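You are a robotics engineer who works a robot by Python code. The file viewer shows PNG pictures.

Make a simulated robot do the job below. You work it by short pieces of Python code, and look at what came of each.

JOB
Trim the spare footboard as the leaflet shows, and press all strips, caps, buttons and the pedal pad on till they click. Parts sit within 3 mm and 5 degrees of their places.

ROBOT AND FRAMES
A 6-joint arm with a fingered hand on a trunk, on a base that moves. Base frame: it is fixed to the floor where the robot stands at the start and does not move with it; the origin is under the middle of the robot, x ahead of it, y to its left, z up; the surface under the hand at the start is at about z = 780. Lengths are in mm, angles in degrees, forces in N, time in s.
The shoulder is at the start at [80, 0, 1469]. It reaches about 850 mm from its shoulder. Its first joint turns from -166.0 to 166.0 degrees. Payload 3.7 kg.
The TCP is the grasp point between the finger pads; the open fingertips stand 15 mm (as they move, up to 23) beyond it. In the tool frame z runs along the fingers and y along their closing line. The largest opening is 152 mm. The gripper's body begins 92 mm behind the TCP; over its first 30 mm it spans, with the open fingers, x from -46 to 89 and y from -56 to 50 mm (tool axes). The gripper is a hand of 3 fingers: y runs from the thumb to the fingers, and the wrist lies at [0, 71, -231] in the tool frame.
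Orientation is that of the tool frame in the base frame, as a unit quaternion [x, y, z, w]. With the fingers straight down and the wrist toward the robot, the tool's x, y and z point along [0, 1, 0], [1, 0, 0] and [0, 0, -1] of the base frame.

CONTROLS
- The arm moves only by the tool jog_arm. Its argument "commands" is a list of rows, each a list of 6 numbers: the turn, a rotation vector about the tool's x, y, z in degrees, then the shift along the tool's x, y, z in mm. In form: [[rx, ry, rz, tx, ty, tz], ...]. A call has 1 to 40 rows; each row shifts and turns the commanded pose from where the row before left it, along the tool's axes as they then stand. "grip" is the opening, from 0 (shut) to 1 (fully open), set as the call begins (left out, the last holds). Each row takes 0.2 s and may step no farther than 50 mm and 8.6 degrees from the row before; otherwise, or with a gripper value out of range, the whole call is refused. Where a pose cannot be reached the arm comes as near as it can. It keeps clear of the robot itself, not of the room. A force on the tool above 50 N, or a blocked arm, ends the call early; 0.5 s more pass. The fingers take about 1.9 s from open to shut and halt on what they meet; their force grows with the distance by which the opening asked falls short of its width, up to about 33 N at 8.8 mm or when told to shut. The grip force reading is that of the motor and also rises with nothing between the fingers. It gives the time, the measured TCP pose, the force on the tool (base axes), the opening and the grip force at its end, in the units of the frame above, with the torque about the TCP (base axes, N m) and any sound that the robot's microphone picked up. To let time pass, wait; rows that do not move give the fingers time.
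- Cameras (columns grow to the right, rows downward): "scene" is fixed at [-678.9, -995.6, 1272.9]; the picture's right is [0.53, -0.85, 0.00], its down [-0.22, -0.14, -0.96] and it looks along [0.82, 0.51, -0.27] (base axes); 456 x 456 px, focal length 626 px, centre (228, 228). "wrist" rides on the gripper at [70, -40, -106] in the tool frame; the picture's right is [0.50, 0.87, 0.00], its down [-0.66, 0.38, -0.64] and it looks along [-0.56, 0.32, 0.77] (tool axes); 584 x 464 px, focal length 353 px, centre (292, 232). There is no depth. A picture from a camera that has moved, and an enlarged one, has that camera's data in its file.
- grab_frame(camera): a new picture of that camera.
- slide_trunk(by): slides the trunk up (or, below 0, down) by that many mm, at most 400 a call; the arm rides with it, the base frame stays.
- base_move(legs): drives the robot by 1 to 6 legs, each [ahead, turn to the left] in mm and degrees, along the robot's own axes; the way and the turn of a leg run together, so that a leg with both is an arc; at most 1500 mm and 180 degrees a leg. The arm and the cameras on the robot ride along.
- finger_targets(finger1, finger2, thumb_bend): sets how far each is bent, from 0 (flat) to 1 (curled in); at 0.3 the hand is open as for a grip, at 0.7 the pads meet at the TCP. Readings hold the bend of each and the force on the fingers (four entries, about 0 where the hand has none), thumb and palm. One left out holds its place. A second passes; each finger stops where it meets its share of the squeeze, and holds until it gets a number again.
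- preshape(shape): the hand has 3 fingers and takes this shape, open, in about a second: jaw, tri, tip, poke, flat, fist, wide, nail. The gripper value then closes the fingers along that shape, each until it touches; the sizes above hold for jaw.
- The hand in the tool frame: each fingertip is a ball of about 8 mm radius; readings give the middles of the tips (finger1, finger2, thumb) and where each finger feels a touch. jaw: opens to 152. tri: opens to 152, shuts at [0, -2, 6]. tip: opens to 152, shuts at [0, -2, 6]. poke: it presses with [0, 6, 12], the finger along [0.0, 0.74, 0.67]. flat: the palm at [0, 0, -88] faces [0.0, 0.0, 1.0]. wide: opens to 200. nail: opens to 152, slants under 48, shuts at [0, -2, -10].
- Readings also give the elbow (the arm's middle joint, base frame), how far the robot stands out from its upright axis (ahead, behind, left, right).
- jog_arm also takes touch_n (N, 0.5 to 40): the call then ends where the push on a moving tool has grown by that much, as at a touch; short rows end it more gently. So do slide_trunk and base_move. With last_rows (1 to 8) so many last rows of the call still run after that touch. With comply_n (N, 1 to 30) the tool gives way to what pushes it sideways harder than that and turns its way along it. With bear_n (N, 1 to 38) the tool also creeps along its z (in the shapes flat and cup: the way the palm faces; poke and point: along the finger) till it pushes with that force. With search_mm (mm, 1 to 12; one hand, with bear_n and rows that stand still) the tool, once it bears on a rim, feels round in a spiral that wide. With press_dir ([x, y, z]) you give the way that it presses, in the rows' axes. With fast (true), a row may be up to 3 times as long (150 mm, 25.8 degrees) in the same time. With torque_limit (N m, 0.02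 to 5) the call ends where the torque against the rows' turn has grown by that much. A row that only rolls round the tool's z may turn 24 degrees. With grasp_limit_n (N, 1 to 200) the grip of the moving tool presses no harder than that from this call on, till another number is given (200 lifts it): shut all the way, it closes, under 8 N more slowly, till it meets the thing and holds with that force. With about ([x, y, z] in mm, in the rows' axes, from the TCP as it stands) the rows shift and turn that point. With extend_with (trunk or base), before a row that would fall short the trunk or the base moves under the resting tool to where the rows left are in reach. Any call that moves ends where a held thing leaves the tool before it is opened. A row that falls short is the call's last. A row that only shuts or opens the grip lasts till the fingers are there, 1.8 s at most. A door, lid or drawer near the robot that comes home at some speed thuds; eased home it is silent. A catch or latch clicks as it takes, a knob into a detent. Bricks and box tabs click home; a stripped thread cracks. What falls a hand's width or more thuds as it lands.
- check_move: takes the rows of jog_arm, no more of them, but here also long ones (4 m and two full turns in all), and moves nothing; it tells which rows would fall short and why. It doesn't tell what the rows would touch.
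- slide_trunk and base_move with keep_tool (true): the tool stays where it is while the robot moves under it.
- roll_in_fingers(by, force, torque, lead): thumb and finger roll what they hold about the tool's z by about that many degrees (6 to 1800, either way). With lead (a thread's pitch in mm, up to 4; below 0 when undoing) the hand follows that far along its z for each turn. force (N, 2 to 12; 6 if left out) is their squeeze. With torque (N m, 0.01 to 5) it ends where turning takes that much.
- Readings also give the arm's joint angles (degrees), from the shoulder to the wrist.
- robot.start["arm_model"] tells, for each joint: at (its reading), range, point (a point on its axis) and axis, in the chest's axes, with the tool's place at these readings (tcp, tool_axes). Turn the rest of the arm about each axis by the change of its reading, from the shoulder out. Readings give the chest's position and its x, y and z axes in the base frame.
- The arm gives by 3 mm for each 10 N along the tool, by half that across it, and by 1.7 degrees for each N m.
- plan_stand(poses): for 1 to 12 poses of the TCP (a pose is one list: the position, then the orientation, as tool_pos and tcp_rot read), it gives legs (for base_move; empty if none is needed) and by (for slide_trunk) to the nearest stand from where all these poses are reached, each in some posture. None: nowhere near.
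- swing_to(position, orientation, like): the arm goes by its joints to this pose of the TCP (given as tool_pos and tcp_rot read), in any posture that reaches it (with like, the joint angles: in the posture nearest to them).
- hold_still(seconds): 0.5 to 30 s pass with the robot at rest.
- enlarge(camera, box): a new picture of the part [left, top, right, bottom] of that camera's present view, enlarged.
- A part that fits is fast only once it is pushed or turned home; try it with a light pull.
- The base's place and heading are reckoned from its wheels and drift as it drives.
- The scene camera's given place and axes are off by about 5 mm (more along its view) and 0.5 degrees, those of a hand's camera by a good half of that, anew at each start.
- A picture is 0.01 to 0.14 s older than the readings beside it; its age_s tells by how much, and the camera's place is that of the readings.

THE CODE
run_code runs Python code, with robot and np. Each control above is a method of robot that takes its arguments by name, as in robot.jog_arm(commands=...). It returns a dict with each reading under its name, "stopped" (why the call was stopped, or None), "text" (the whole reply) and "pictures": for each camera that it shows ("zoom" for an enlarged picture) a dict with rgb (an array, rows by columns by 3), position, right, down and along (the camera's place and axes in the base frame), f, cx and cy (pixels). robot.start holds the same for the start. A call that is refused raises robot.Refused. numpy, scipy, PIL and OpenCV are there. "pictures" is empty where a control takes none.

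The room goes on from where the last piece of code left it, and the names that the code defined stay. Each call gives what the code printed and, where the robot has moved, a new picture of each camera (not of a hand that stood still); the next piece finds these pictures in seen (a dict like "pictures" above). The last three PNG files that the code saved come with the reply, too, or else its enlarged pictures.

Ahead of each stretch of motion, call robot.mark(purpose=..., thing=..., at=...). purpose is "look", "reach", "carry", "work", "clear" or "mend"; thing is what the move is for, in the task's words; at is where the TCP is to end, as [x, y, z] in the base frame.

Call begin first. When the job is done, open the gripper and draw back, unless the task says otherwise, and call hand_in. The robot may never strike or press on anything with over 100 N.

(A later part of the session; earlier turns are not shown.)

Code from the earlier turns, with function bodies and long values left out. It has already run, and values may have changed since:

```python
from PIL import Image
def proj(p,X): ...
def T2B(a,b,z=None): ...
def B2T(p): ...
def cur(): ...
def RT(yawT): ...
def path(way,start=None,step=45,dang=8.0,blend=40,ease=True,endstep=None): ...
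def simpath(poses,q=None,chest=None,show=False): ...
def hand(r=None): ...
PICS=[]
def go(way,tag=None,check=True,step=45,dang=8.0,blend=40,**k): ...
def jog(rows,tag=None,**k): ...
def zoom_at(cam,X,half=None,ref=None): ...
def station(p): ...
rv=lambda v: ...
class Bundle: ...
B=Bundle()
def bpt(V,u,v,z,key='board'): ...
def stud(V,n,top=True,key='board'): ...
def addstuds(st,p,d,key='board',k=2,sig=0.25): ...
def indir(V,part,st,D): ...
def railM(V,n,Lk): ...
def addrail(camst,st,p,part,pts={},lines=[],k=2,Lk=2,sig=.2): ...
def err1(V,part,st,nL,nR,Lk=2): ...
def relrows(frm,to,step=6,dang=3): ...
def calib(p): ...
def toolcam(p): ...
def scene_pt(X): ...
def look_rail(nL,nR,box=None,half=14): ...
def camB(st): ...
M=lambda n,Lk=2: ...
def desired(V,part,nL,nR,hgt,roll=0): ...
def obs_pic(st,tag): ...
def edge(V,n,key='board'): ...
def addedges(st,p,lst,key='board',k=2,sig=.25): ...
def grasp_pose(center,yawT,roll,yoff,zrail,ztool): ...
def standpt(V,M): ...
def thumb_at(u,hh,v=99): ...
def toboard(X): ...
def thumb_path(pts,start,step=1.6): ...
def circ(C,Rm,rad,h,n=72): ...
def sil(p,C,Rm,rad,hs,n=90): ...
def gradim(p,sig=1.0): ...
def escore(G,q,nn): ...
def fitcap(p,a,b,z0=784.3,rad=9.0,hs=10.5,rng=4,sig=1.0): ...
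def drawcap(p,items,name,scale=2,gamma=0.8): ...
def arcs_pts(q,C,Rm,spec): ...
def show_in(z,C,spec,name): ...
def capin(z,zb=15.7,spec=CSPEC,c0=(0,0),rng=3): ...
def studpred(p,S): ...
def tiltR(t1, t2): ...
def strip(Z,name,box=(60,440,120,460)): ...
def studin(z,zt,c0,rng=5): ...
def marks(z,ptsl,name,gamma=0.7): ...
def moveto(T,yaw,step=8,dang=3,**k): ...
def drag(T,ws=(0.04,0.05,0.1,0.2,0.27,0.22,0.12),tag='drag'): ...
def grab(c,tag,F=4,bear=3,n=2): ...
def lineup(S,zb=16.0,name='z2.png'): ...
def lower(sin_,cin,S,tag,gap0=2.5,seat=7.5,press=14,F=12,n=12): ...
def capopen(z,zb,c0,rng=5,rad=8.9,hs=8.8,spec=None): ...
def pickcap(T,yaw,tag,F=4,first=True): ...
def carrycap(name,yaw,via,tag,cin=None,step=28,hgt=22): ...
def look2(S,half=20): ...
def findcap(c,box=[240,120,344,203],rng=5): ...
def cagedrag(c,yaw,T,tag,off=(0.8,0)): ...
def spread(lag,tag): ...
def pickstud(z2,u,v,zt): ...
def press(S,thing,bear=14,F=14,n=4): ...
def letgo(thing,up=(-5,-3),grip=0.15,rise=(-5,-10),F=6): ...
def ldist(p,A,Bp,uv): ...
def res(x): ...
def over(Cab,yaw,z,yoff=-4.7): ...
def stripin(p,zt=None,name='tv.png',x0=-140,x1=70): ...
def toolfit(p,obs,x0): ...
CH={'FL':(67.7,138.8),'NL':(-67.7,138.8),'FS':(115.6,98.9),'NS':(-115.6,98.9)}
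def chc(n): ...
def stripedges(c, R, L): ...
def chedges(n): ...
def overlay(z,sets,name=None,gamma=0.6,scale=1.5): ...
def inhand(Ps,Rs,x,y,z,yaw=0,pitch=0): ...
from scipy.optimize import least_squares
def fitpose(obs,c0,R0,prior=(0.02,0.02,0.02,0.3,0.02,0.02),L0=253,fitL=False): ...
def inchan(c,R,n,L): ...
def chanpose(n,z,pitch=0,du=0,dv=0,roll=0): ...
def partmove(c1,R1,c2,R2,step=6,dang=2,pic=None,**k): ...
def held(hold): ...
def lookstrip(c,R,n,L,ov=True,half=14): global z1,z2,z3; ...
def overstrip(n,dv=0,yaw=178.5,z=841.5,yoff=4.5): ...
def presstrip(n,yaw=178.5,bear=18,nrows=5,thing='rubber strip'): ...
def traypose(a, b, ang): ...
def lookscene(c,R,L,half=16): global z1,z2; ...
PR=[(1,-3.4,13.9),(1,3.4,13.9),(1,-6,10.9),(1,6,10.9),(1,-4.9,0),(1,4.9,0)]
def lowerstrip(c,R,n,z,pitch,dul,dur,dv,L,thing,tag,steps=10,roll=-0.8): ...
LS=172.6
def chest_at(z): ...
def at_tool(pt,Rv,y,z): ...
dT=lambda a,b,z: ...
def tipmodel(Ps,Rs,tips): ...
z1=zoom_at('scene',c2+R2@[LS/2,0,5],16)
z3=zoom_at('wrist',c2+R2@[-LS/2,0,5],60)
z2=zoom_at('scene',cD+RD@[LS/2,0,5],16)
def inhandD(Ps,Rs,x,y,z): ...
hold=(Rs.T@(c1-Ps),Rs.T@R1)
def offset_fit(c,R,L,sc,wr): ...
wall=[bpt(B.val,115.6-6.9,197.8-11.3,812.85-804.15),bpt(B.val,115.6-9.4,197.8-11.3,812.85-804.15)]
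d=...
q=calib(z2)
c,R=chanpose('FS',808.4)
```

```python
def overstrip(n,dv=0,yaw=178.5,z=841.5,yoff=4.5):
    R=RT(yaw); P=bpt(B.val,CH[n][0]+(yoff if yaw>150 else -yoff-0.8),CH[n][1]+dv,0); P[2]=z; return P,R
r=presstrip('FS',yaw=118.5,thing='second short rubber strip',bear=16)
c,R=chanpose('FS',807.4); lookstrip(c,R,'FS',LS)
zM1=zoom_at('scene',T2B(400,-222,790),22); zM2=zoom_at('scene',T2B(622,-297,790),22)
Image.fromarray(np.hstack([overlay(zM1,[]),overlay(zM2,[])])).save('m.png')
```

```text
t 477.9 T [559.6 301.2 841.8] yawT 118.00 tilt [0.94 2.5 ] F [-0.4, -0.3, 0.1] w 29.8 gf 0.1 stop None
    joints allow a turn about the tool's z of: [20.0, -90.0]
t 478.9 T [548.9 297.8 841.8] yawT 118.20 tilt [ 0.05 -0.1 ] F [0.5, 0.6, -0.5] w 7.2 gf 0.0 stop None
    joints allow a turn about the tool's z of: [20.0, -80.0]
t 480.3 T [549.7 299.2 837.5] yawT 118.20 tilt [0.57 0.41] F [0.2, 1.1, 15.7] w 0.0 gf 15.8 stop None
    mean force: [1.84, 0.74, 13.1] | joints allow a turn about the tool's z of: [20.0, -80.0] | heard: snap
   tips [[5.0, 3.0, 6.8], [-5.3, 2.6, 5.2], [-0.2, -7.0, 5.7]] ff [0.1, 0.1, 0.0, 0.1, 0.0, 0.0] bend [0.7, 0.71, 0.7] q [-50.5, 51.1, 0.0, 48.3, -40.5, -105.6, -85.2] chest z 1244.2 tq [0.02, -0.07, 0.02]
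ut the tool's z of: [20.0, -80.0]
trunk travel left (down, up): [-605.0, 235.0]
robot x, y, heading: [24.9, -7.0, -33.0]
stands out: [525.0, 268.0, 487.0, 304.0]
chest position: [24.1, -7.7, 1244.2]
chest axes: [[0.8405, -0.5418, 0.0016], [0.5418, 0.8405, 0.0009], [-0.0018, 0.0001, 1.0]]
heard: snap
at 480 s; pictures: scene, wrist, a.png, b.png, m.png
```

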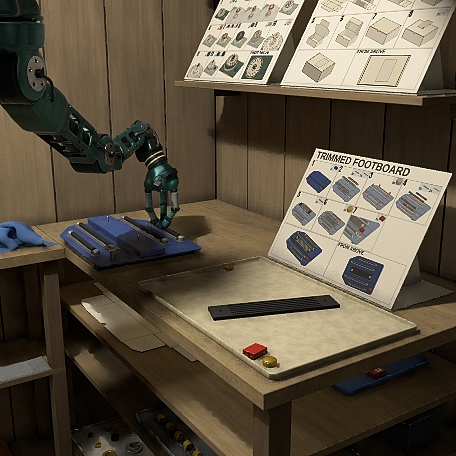

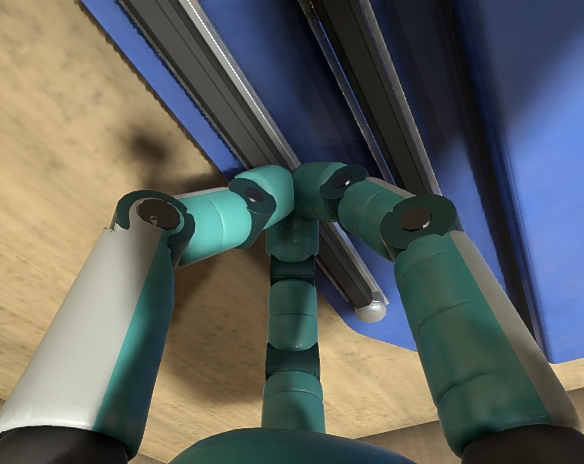

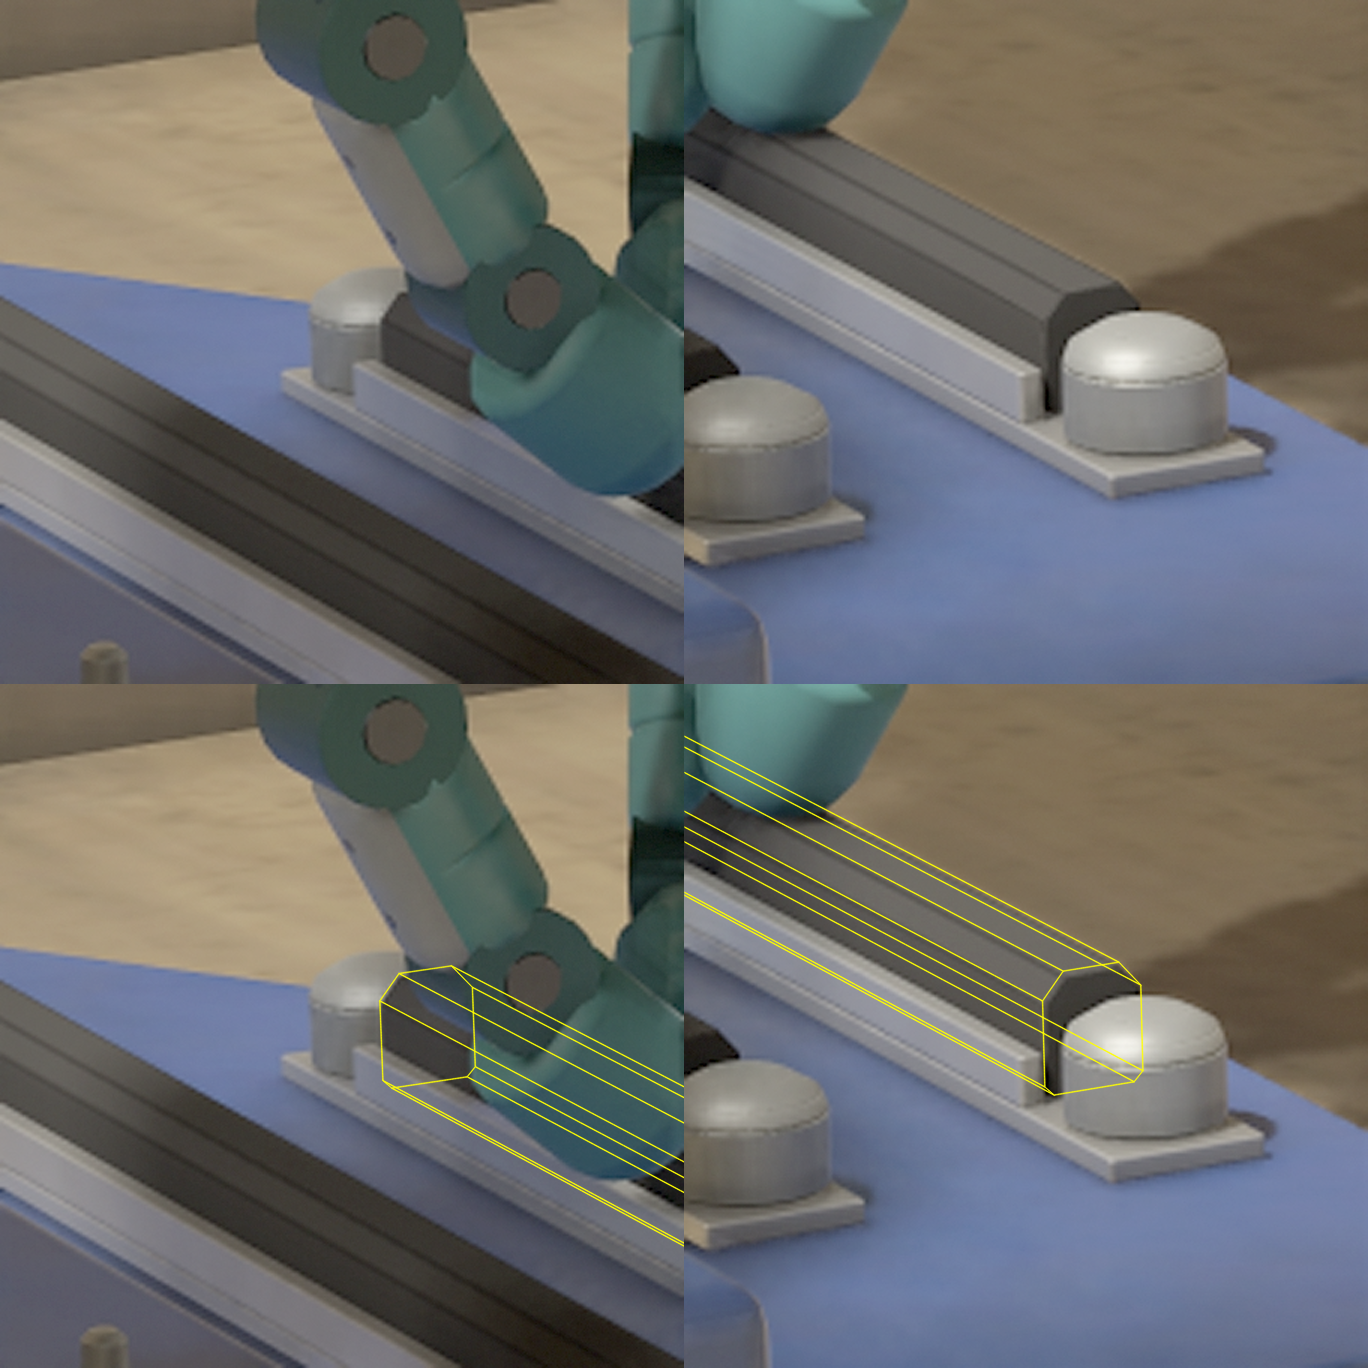

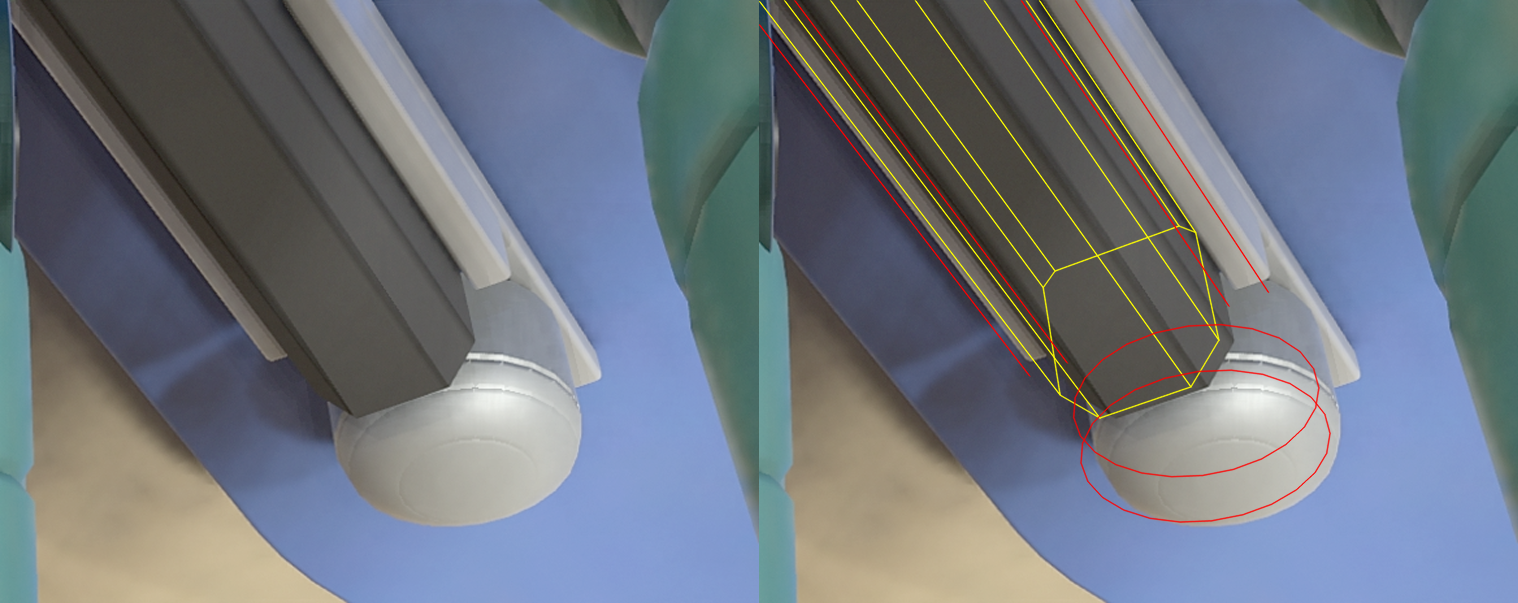

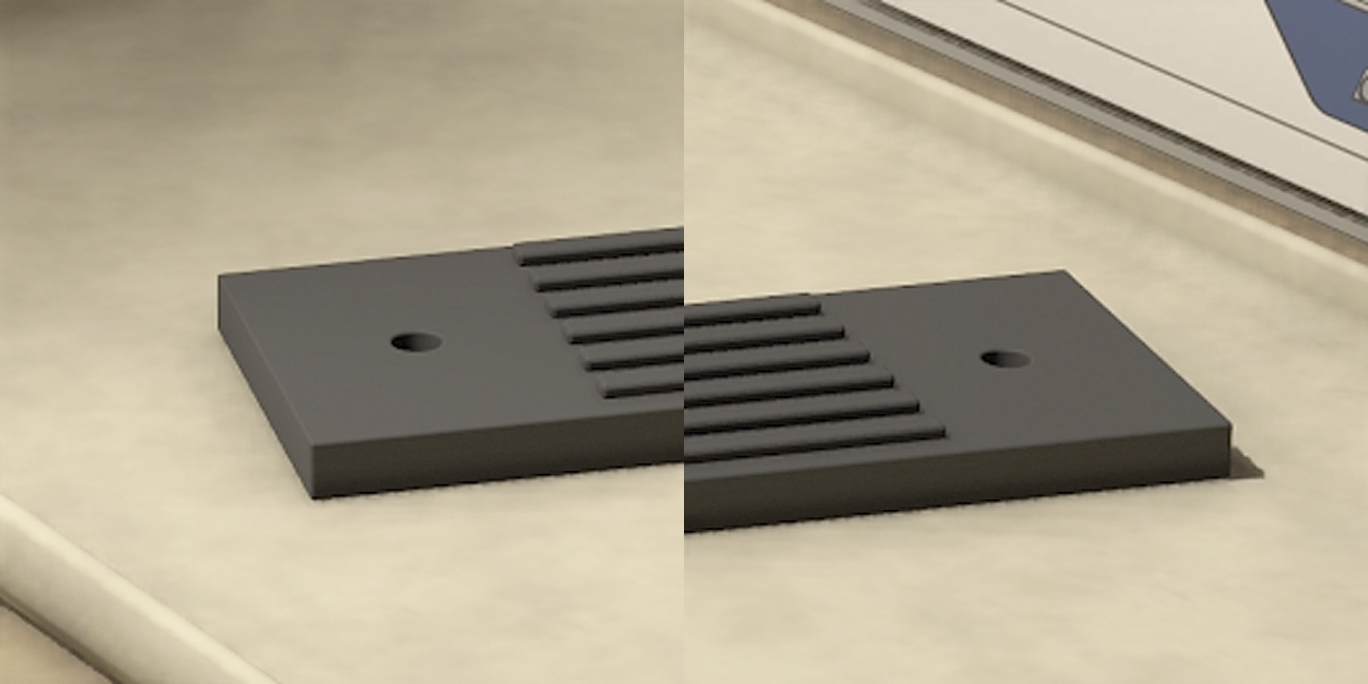

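```python
q1,q2=calib(zM1),calib(zM2)
def mres(x):
    a,b,ang,L,W,H,S=x; c,R=traypose(a,b,ang); o=[]
    for q,pts,uv in ((q1,[(L/2,-W/2,H),(L/2,-W/2,0),(L/2,W/2,H),(L/2,W/2,0),(S/2,0,H)],[(218,275),(218,327),(314,446),(314,499),(416,342)]),
                     (q2,[(-L/2,-W/2,H),(-L/2,W/2,H),(-L/2,W/2,0),(-S/2,0,H)],[(382,270),(548,426),(547,475),(321,358)])):
        X=c+np.array(pts)@R.T; o+=list(((proj(q,X)-np.array(uv)/1.5)*np.linalg.norm(X[0]-q['position'])/q['f']).ravel())
    return np.array(o)
s=least_squares(mres,[515,-260,161,262,57,8,220]); print(s.x.round(2),np.sqrt(np.mean(s.fun**2)))
MAT=s.x.copy(); cM,RM=traypose(*MAT[:3]); ML,MW,MH,MS=MAT[3:]
print('hole dia',51/1.5*np.linalg.norm(cM+RM@[MS/2,0,0]-q1['position'])/q1['f'])
print([B2T(stud(B.val,n)).round(1) for n in ('M_R','M_L')], np.linalg.norm(stud(B.val,'M_R')-stud(B.val,'M_L')))
zs1=zoom_at('scene',stud(B.val,'M_R')-[0,0,6],9); zs2=zoom_at('scene',stud(B.val,'M_L')-[0,0,6],9)
E=[np.array([stud(B.val,n),stud(B.val,n)*[1,1,0]+[0,0,822.3]]) for n in ('M_R','M_L')]
Image.fromarray(np.hstack([overlay(zs1,[(E,(255,0,0))]),overlay(zs2,[(E,(255,0,0))])])).save('m.png')
for z,n in ((zs1,'M_R'),(zs2,'M_L')): print('px/mm',1.5*calib(z)['f']/np.linalg.norm(stud(B.val,n)-calib(z)['position']))
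```

```text
[ 515.06 -258.09  161.34  258.95   55.91    7.1   219.45] 0.13709648445079042
hole dia 6.50078521872358
[array([435.9, 211.1, 837.5]), array([441.6, 431. , 837.5])] 219.94921459835928
px/mm 9.409778524528997
px/mm 8.370162392550174
at 480 s; pictures: m.png
```

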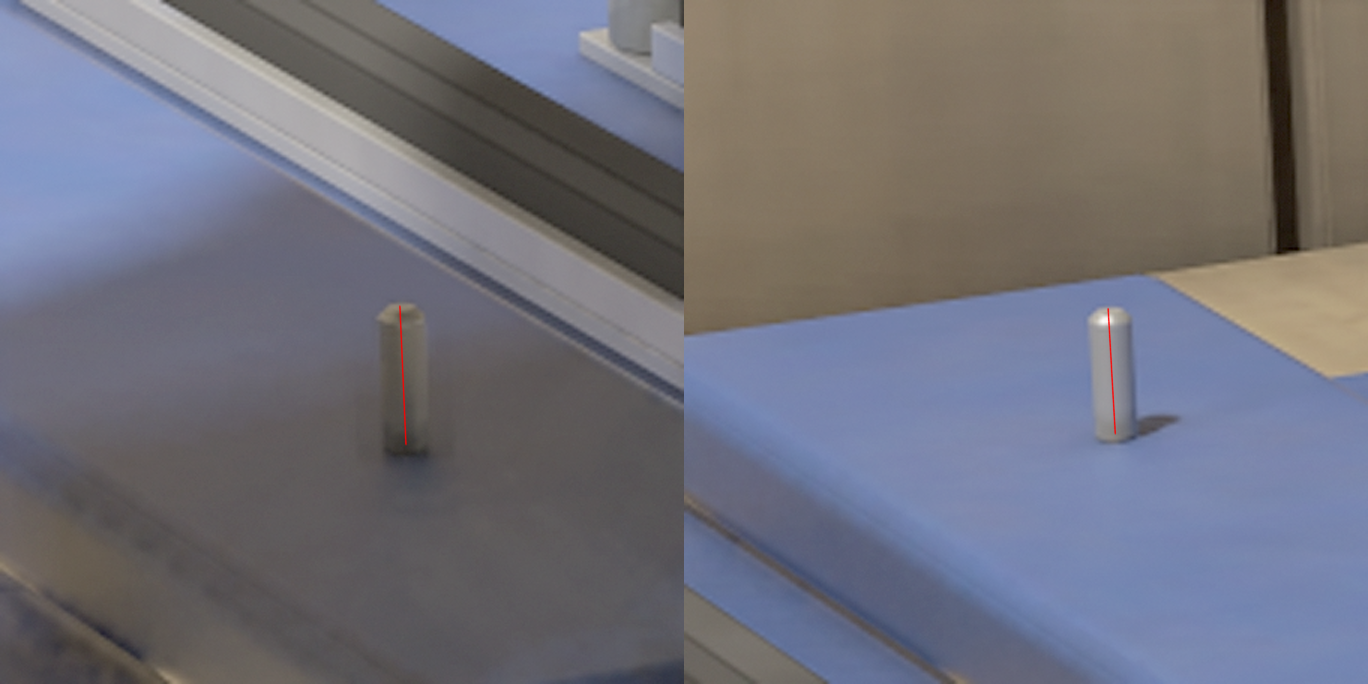

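```python
def matedges(c,R):
    E=[]
    for h in (0,MH): E.append(np.array([c+R@[x*ML/2,y*MW/2,h] for x,y in ((1,1),(1,-1),(-1,-1),(-1,1),(1,1))]))
    for sx in (1,-1):
        E.append(np.array([c+R@[sx*MS/2+3.25*np.cos(t),3.25*np.sin(t),MH] for t in np.linspace(0,2*np.pi,17)]))
    return E
Rg=RT(MAT[2]-90); Pg=cM-Rg@np.array([0,-11.4,0]); Pg[2]=820
way=[(T2B(548,285,868),RT(118)),(T2B(*B2T(Pg)[:2],860)+dT(3,60,0),RT(78)),(Pg+[0,0,18],Rg),(Pg,Rg)]
poses=path(way,step=45,dang=8,blend=40); s=simpath(poses+[(Pg-[0,0,21],Rg)]); print(len(poses),s); assert s['err']<1
robot.mark(purpose='clear',thing='second short rubber strip',at=T2B(549,298,850).tolist())
r=jog([[0,0,0,0,0,-6],[0,0,0,0,0,-12]])
robot.mark(purpose='reach',thing='ribbed mat',at=Pg.tolist())
r=go(way,tag='M hover',step=45,dang=8,blend=40,grip=0.605,grasp_limit_n=14); hand()
overlay(PICS[-1],[(matedges(cM,RM),(255,255,0))],'c.png',scale=2);
z=zoom_at('scene',cM+[0,0,25],42); overlay(z,[],'a.png',scale=2.5);
```

```text
15 {'err': np.float64(28.5), 'elbow_z': 955, 'j6': -115, 'j7': 115, 'q': array([  12.97,   31.85,    0.  ,   78.18,  -41.36, -103.46, -105.24])}
Traceback (most recent call last):
  File "code231", line 10, in <module>
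    poses=path(way,step=45,dang=8,blend=40); s=simpath(poses+[(Pg-[0,0,21],Rg)]); print(len(poses),s); assert s['err']<1
                                                                                                              ^^^^^^^^^^
AssertionError
at 480 s; pictures: none, as the robot has not moved
```

```python
way=[(T2B(548,285,866),RT(122)),(T2B(545,20,856),RT(106)),(Pg+dT(3,25,22),RT(76)),(Pg,Rg)]
poses=path(way,step=45,dang=8,blend=40); s=simpath(poses+[(Pg-[0,0,21],Rg)]); print(len(poses),s); assert s['err']<1
robot.mark(purpose='clear',thing='second short rubber strip',at=T2B(549,298,850).tolist())
r=jog([[0,0,0,0,0,-6],[0,0,0,0,0,-12]])
robot.mark(purpose='reach',thing='ribbed mat',at=Pg.tolist())
r=go(way,tag='M hover',step=45,dang=8,blend=40,grip=0.605,grasp_limit_n=14); hand()
overlay(PICS[-1],[(matedges(cM,RM),(255,255,0))],'c.png',scale=2);
z=zoom_at('scene',cM+[0,0,25],42); overlay(z,[],'a.png',scale=2.5);
```

```text
15 {'err': np.float64(5.0), 'elbow_z': 959, 'j6': -115, 'j7': 117, 'q': array([  12.97,   31.85,    0.  ,   78.18,  -41.36, -103.46, -105.24])}
Traceback (most recent call last):
  File "code232", line 3, in <module>
    poses=path(way,step=45,dang=8,blend=40); s=simpath(poses+[(Pg-[0,0,21],Rg)]); print(len(poses),s); assert s['err']<1
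                                                                                                              ^^^^^^^^^^
AssertionError
at 480 s; pictures: none, as the robot has not moved
```

```python
way=[(T2B(548,285,862),RT(126)),(T2B(555,20,850),RT(110)),(Pg+dT(3,25,20),RT(76)),(Pg,Rg)]
poses=path(way,step=45,dang=8,blend=40); s=simpath(poses+[(Pg-[0,0,21],Rg)],show=False); print(len(poses),s); assert s['err']<1
robot.mark(purpose='clear',thing='second short rubber strip',at=T2B(549,298,850).tolist())
r=jog([[0,0,0,0,0,-6],[0,0,0,0,0,-12]])
robot.mark(purpose='reach',thing='ribbed mat',at=Pg.tolist())
r=go(way,tag='M hover',step=45,dang=8,blend=40,grip=0.605,grasp_limit_n=14); hand()
overlay(PICS[-1],[(matedges(cM,RM),(255,255,0))],'c.png',scale=2);
z=zoom_at('scene',cM+[0,0,25],42); overlay(z,[],'a.png',scale=2.5);
```

```text
15 {'err': np.float64(0.0), 'elbow_z': 959, 'j6': -113, 'j7': 118, 'q': array([  12.97,   31.85,    0.  ,   78.18,  -41.36, -103.46, -105.24])}
t 481.1 T [548.1 298.4 845.3] yawT 118.20 tilt [-0.25  0.26] F [0.0, -0.5, -0.7] w 0.0 gf 15.3 stop None
    joints allow a turn about the tool's z of: [30.0, -80.0]
t 484.6 T [ 519.3 -248.4  822.8] yawT 71.48 tilt [ 0.01 -0.23] F [0.5, 0.4, -0.6] w 91.5 gf 0.1 stop None
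    joints allow a turn about the tool's z of: [10.0, -70.0]
   tips [[47.7, 26.7, 6.0], [-48.0, 26.5, 5.8], [0.1, -54.1, 5.8]] ff [0.0, 0.0, 0.1, 0.1, 0.1, 0.0] bend [0.46, 0.46, 0.46] q [13.1, 33.3, 0.0, 80.7, -42.1, -106.3, -108.2] chest z 1244.8 tq [-0.02, -0.03, 0.01]
at 485 s; pictures: scene, wrist, c.png, a.png
```

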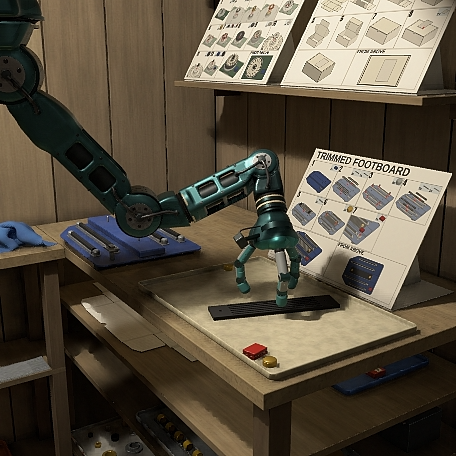

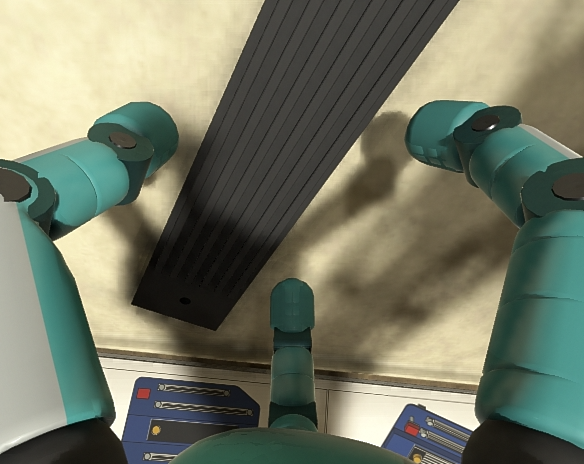

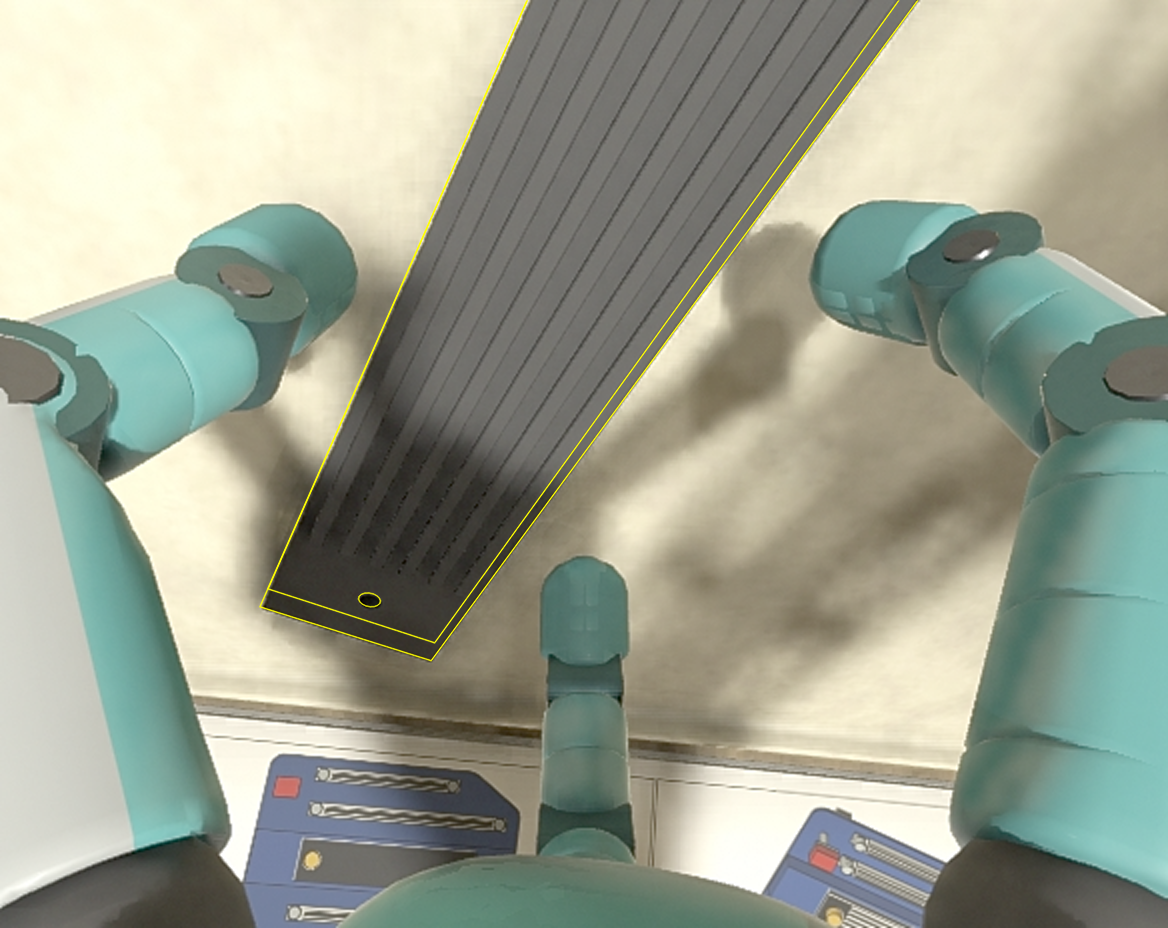

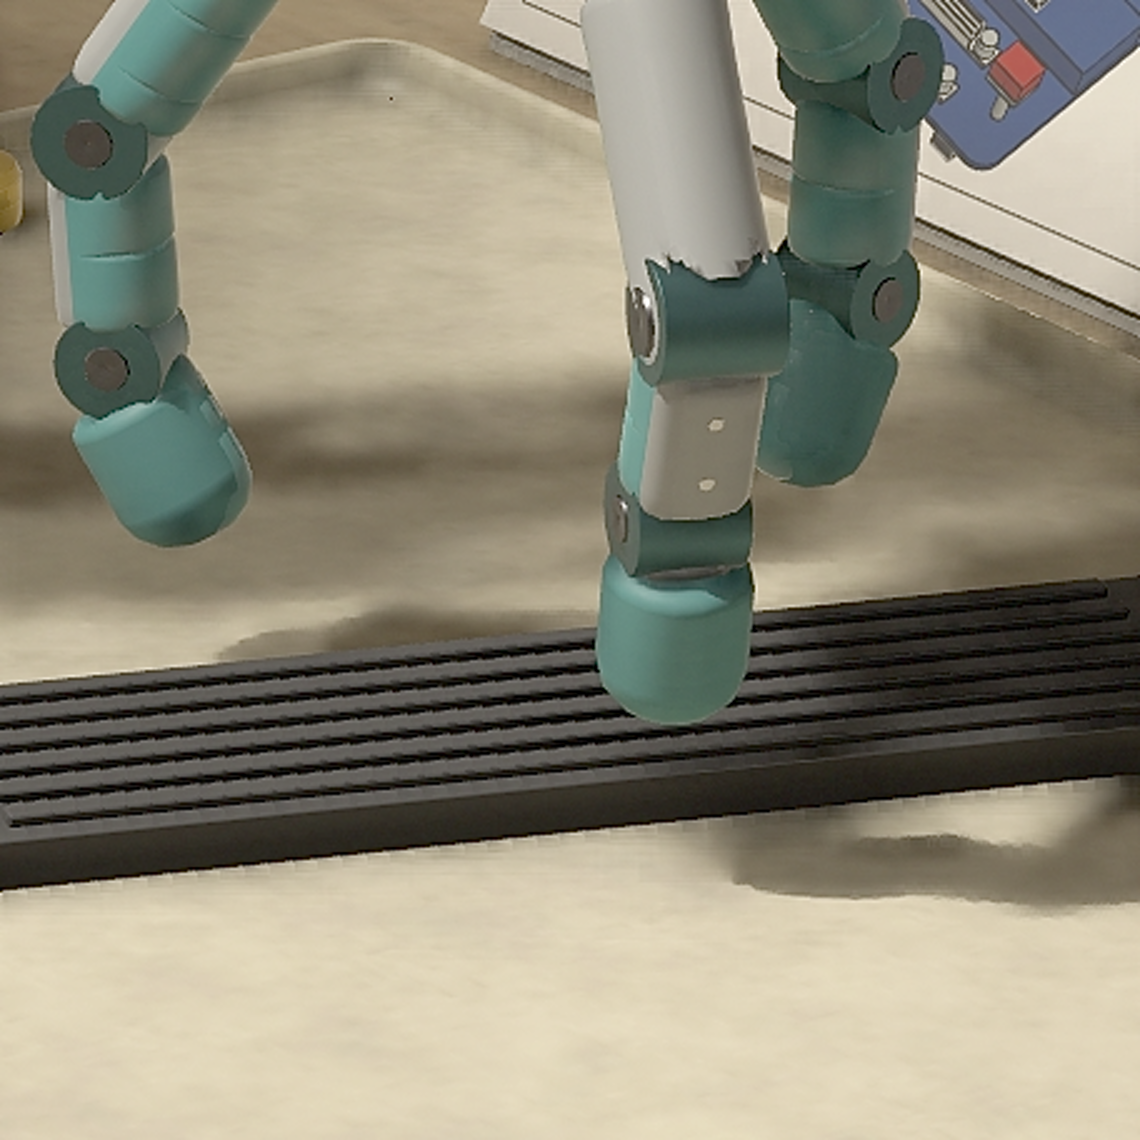

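```python
Ps,Rs=station(PICS[-1]); P1=Pg.copy(); P1[2]=803
robot.mark(purpose='reach',thing='ribbed mat',at=(P1-[0,0,3]).tolist())
rows=relrows((Ps,Rs),(P1,Rg),step=5)+[[0,0,0,0,0,1.0]]*6
r=jog(rows,touch_n=2.0,tag='M down'); Ps,Rs=station(PICS[-1]); print(B2T(Ps),Rs.T@(cM-Ps)); hand()
r=jog([[0,0,0,0,0,0]]*3,grip=0.455,grasp_limit_n=9,bear_n=2.5,tag='M grip'); hand()
overlay(PICS[-1],[(matedges(cM,RM),(255,255,0))],'c.png',scale=2);
z=zoom_at('scene',cM+[0,0,15],36); overlay(z,[(matedges(cM,RM),(255,255,0))],'a.png',scale=2.5);
```

```text
t 487.2 T [ 519.2 -248.6  799.9] yawT 71.59 tilt [ 0.01 -0.23] F [0.5, 0.2, 0.9] w 91.4 gf 0.1 stop stopped in row 10: the force on the tool changed by as much as was asked; the commanded pose now lies on the row's line, as far along as the tool got
    joints allow a turn about the tool's z of: [20.0, -70.0] | stopped in row 10: the force on the tool changed by as much as was asked; the commanded pose now lies on the row's line, as far along as the tool got
[ 518.45 -247.72  799.48] [ -0.05 -10.85  15.72]
   tips [[47.7, 26.7, 6.0], [-48.0, 26.5, 5.8], [0.1, -54.1, 5.8]] ff [0.1, 0.1, 0.0, 0.0, 0.0, 0.0] bend [0.46, 0.46, 0.46] q [13.0, 31.9, 0.0, 78.1, -41.5, -103.2, -105.3] chest z 1244.8 tq [-0.01, -0.02, -0.01]
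t 488.9 T [ 520.  -247.3  801.2] yawT 71.59 tilt [ 0.02 -0.34] F [1.3, 1.8, 2.3] w 71.6 gf 4.7 stop None
    mean force: [0.97, 1.34, 3.09] | touch: [[35.6, 15.5, 8.5], [-36.7, 15.3, 8.9], [-0.2, -41.0, 9.0]] | joints allow a turn about the tool's z of: [20.0, -70.0]
   tips [[35.9, 20.4, 5.3], [-36.3, 20.8, 4.9], [0.2, -46.4, 5.8]] ff [4.0, 3.4, 0.0, 0.1, 6.1, 0.0] bend [0.53, 0.53, 0.5] q [12.9, 31.9, 0.0, 78.2, -41.5, -103.3, -105.4] chest z 1244.8 tq [0.0, 0.04, 0.01]
at 489 s; pictures: scene, wrist, c.png, a.png
```

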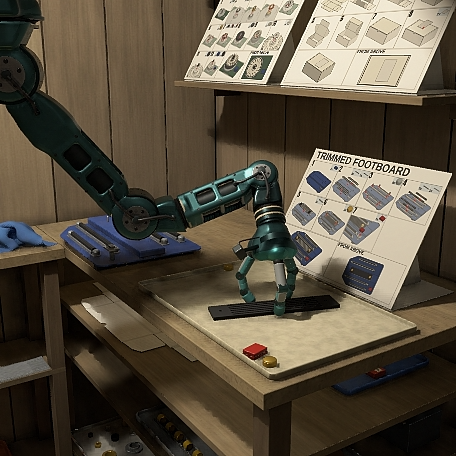

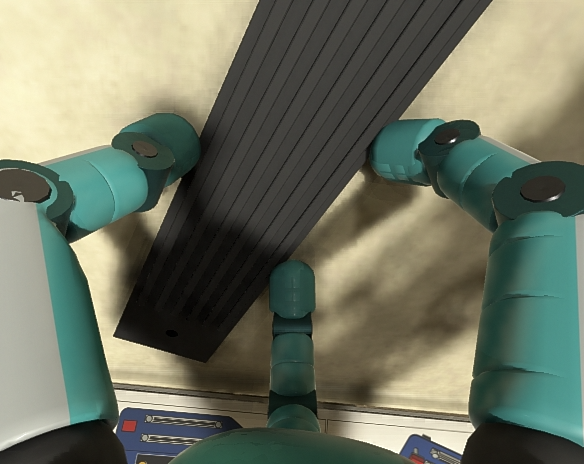

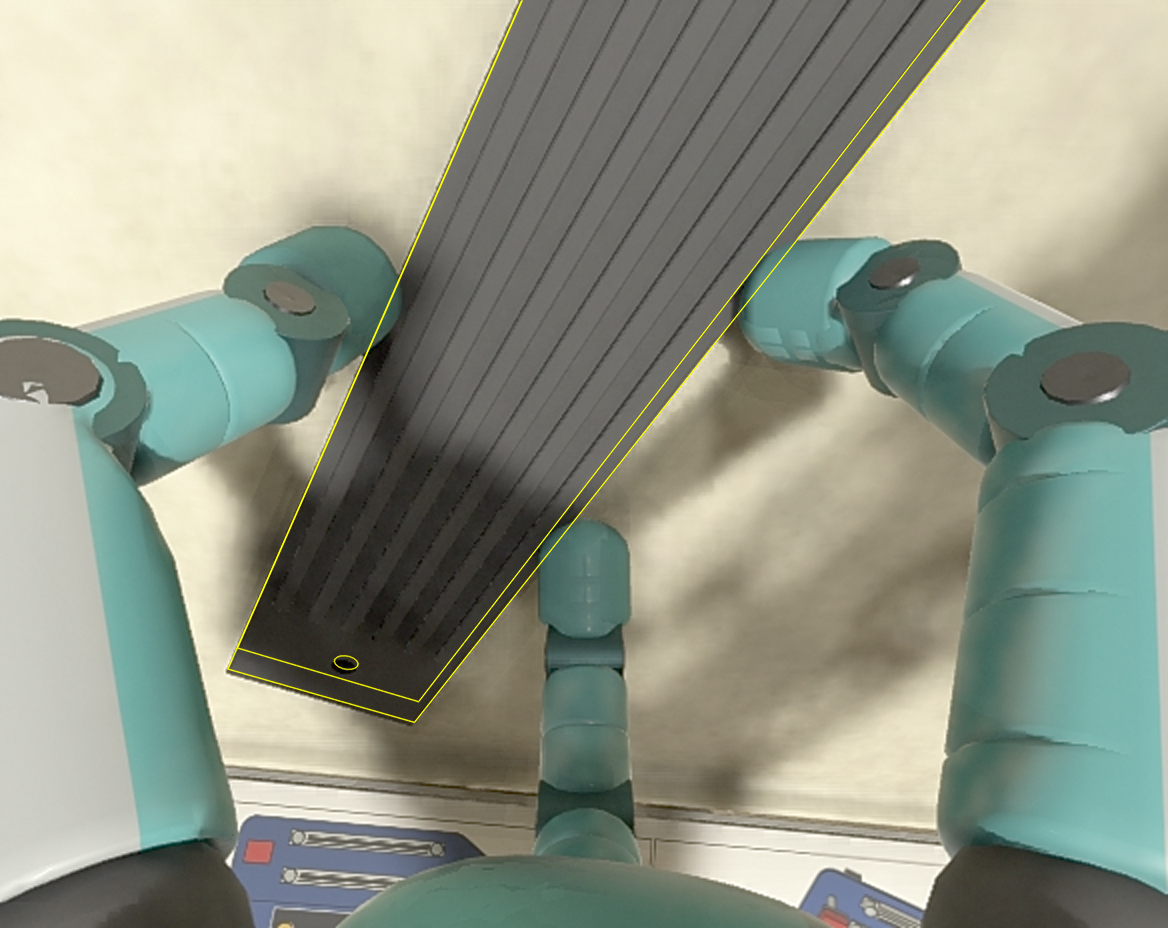

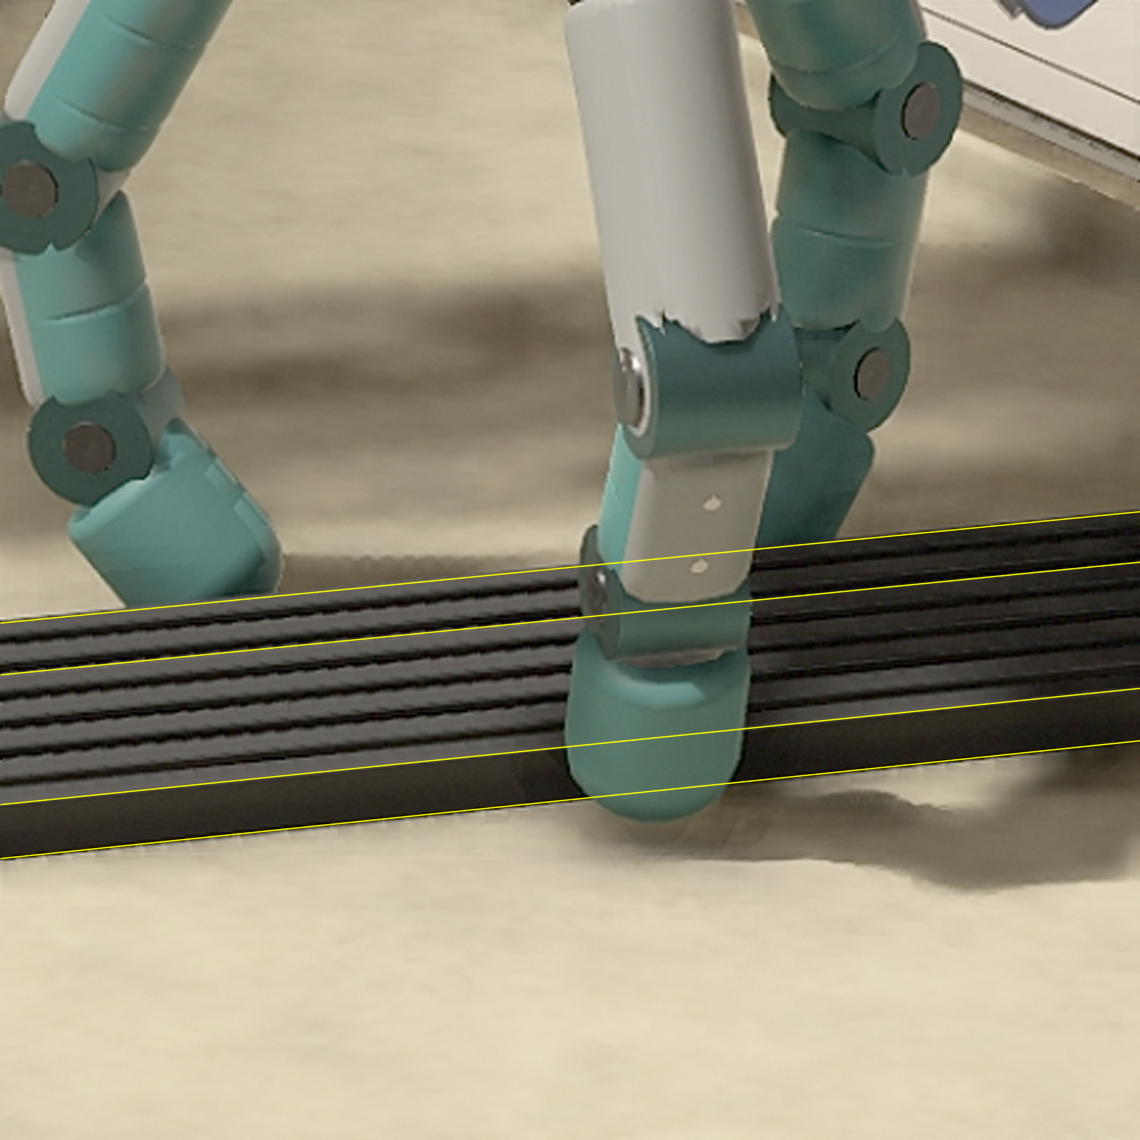

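```python
r=jog([[0,0,0,0,0,0]]*3,grasp_limit_n=2,bear_n=8); hand()
r=jog([[0,0,0,0,0,0]]*3,grip=0.435,grasp_limit_n=11,bear_n=8,tag='M grip2'); hand(); print(B2T(station(PICS[-1])[0]))
z=zoom_at('scene',cM+[0,0,15],36); overlay(z,[(matedges(cM,RM),(255,255,0))],'a.png',scale=2.5);
```

```text
t 490.0 T [ 519.2 -247.2  799.9] yawT 71.59 tilt [ 0.02 -0.34] F [0.9, 1.3, 7.6] w 73.1 gf 2.6 stop None
    mean force: [0.96, 1.2, 5.67] | touch: [[35.8, 15.5, 7.7], [-35.8, 15.1, 8.6], [0.4, -40.5, 8.3]] | joints allow a turn about the tool's z of: [20.0, -70.0]
   tips [[35.7, 21.2, 5.8], [-36.3, 20.8, 4.9], [0.4, -47.4, 6.8]] ff [3.3, 3.4, 0.0, 0.0, 4.8, 0.1] bend [0.52, 0.53, 0.5] q [12.9, 31.9, 0.0, 77.8, -41.5, -103.0, -105.1] chest z 1245.5 tq [0.02, 0.05, 0.03]
t 491.0 T [ 519.3 -247.1  800.2] yawT 71.59 tilt [ 0.02 -0.46] F [1.8, 2.1, 7.8] w 70.6 gf 10.8 stop None
    mean force: [1.65, 1.62, 8.15] | touch: [[34.9, 15.8, 7.9], [-33.8, 15.1, 7.7], [-0.2, -41.4, 8.6]] | joints allow a turn about the tool's z of: [20.0, -70.0]
   tips [[34.7, 20.8, 5.3], [-34.4, 19.6, 5.8], [-0.7, -46.6, 5.8]] ff [7.8, 7.5, 0.1, 0.0, 12.5, 0.1] bend [0.54, 0.54, 0.5] q [12.9, 31.9, 0.0, 77.9, -41.6, -103.0, -105.1] chest z 1245.5 tq [-0.03, 0.05, -0.05]
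[ 518.4  -246.12  800.13]
at 491 s; pictures: scene, wrist, a.png
```

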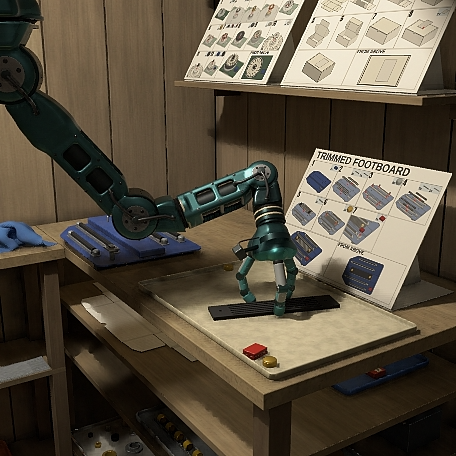

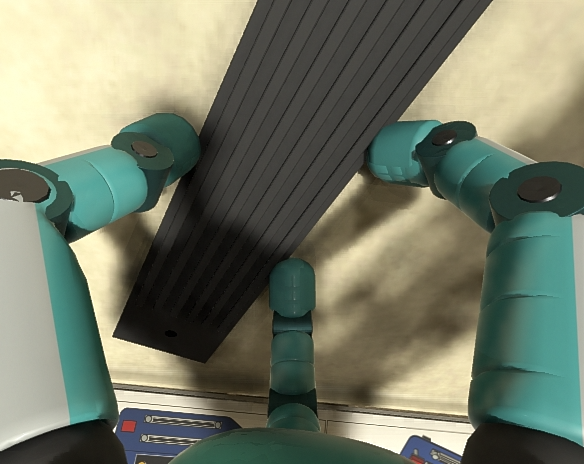

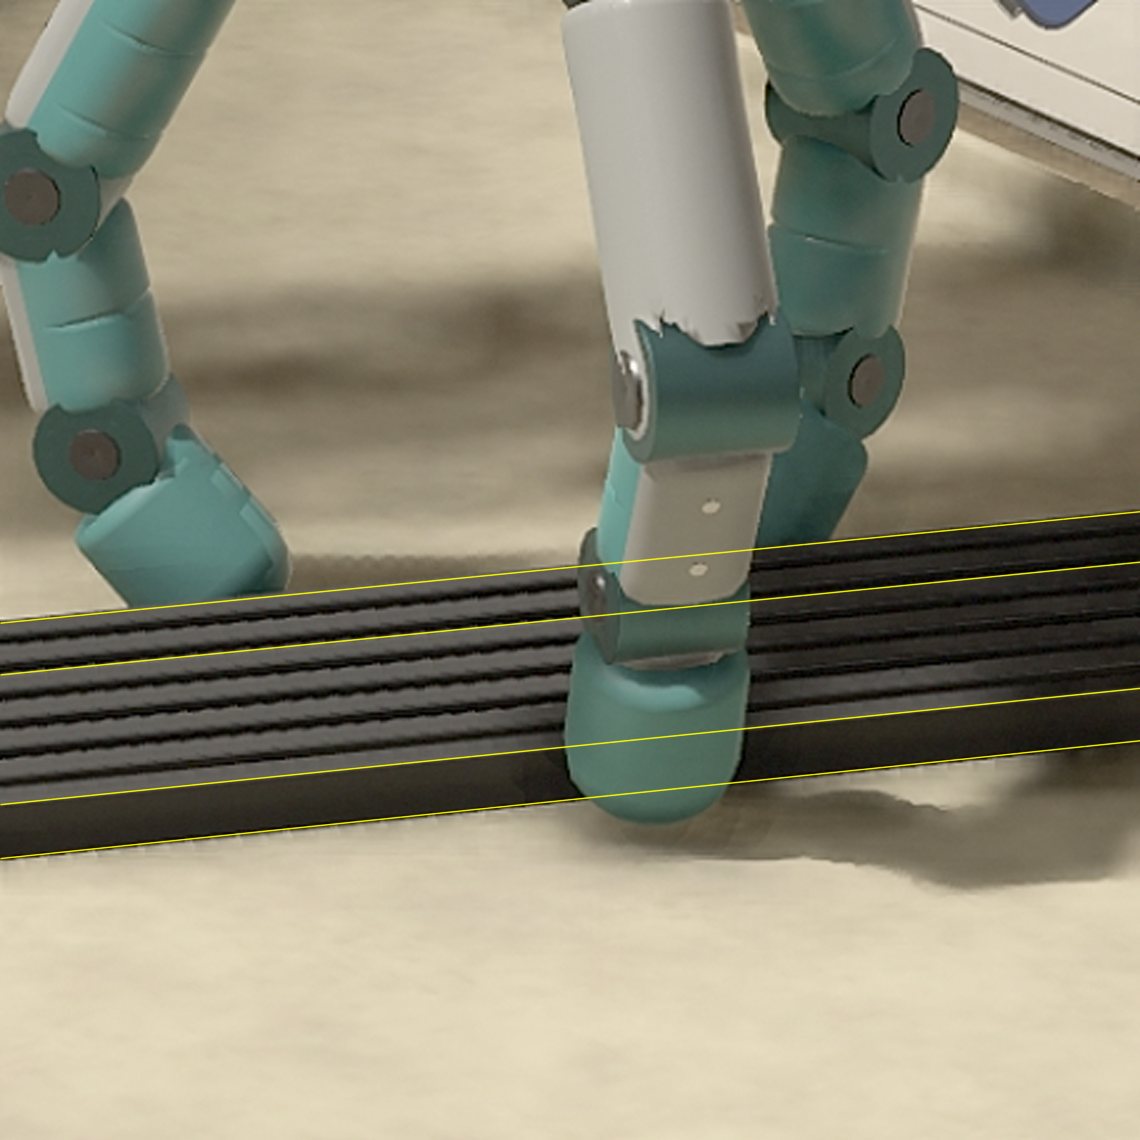

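```python
robot.mark(purpose='carry',thing='ribbed mat',at=(cur()[0]+[0,0,6]).tolist())
r=jog([[0,0,0,0,0,-3],[0,0,0,0,0,-4],[0,0,0,0,0,-4]],tag='M lift'); hand()
Ps,Rs=station(PICS[-1]); print(B2T(Ps))
c,R=inhand(Ps,Rs,0,-12.8,16.0)
def lookmat(c,R,half=20,extra=[]):
    global z1,z2,z3
    z1=zoom_at('scene',c+R@[-MS/2,0,2],half); z2=zoom_at('scene',c+R@[MS/2,0,2],half); z3=zoom_at('wrist',c+R@[-MS/2,0,MH],60)
    sets=[(matedges(c,R),(255,255,0))]+extra
    a=np.hstack([overlay(z1,sets),overlay(z2,sets)]); b=np.hstack([overlay(z1,[]),overlay(z2,[])])
    Image.fromarray(np.vstack([b,a])).save('a.png')
    Image.fromarray(np.hstack([overlay(z3,[],scale=1.3,gamma=0.5),overlay(z3,sets,scale=1.3,gamma=0.5)])).save('b.png')
lookmat(c,R)
```

```text
t 492.1 T [ 517.8 -248.3  806.2] yawT 71.48 tilt [-0.1  -0.23] F [0.0, -0.7, 1.3] w 59.6 gf 0.0 stop None
    touch: [-, -, [-0.3, -37.1, 13.3]] | joints allow a turn about the tool's z of: [20.0, -70.0]
   tips [[29.6, 17.7, 3.8], [-28.2, 17.1, 3.5], [0.0, -36.6, 5.1]] ff [0.0, 0.0, 0.0, 0.0, 0.4, 0.1] bend [0.57, 0.57, 0.54] q [13.0, 32.1, 0.0, 79.2, -41.8, -104.2, -106.3] chest z 1246.2 tq [-0.01, 0.03, 0.01]
[ 517.17 -247.94  806.58]
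at 492 s; pictures: scene, wrist, a.png, b.png
```

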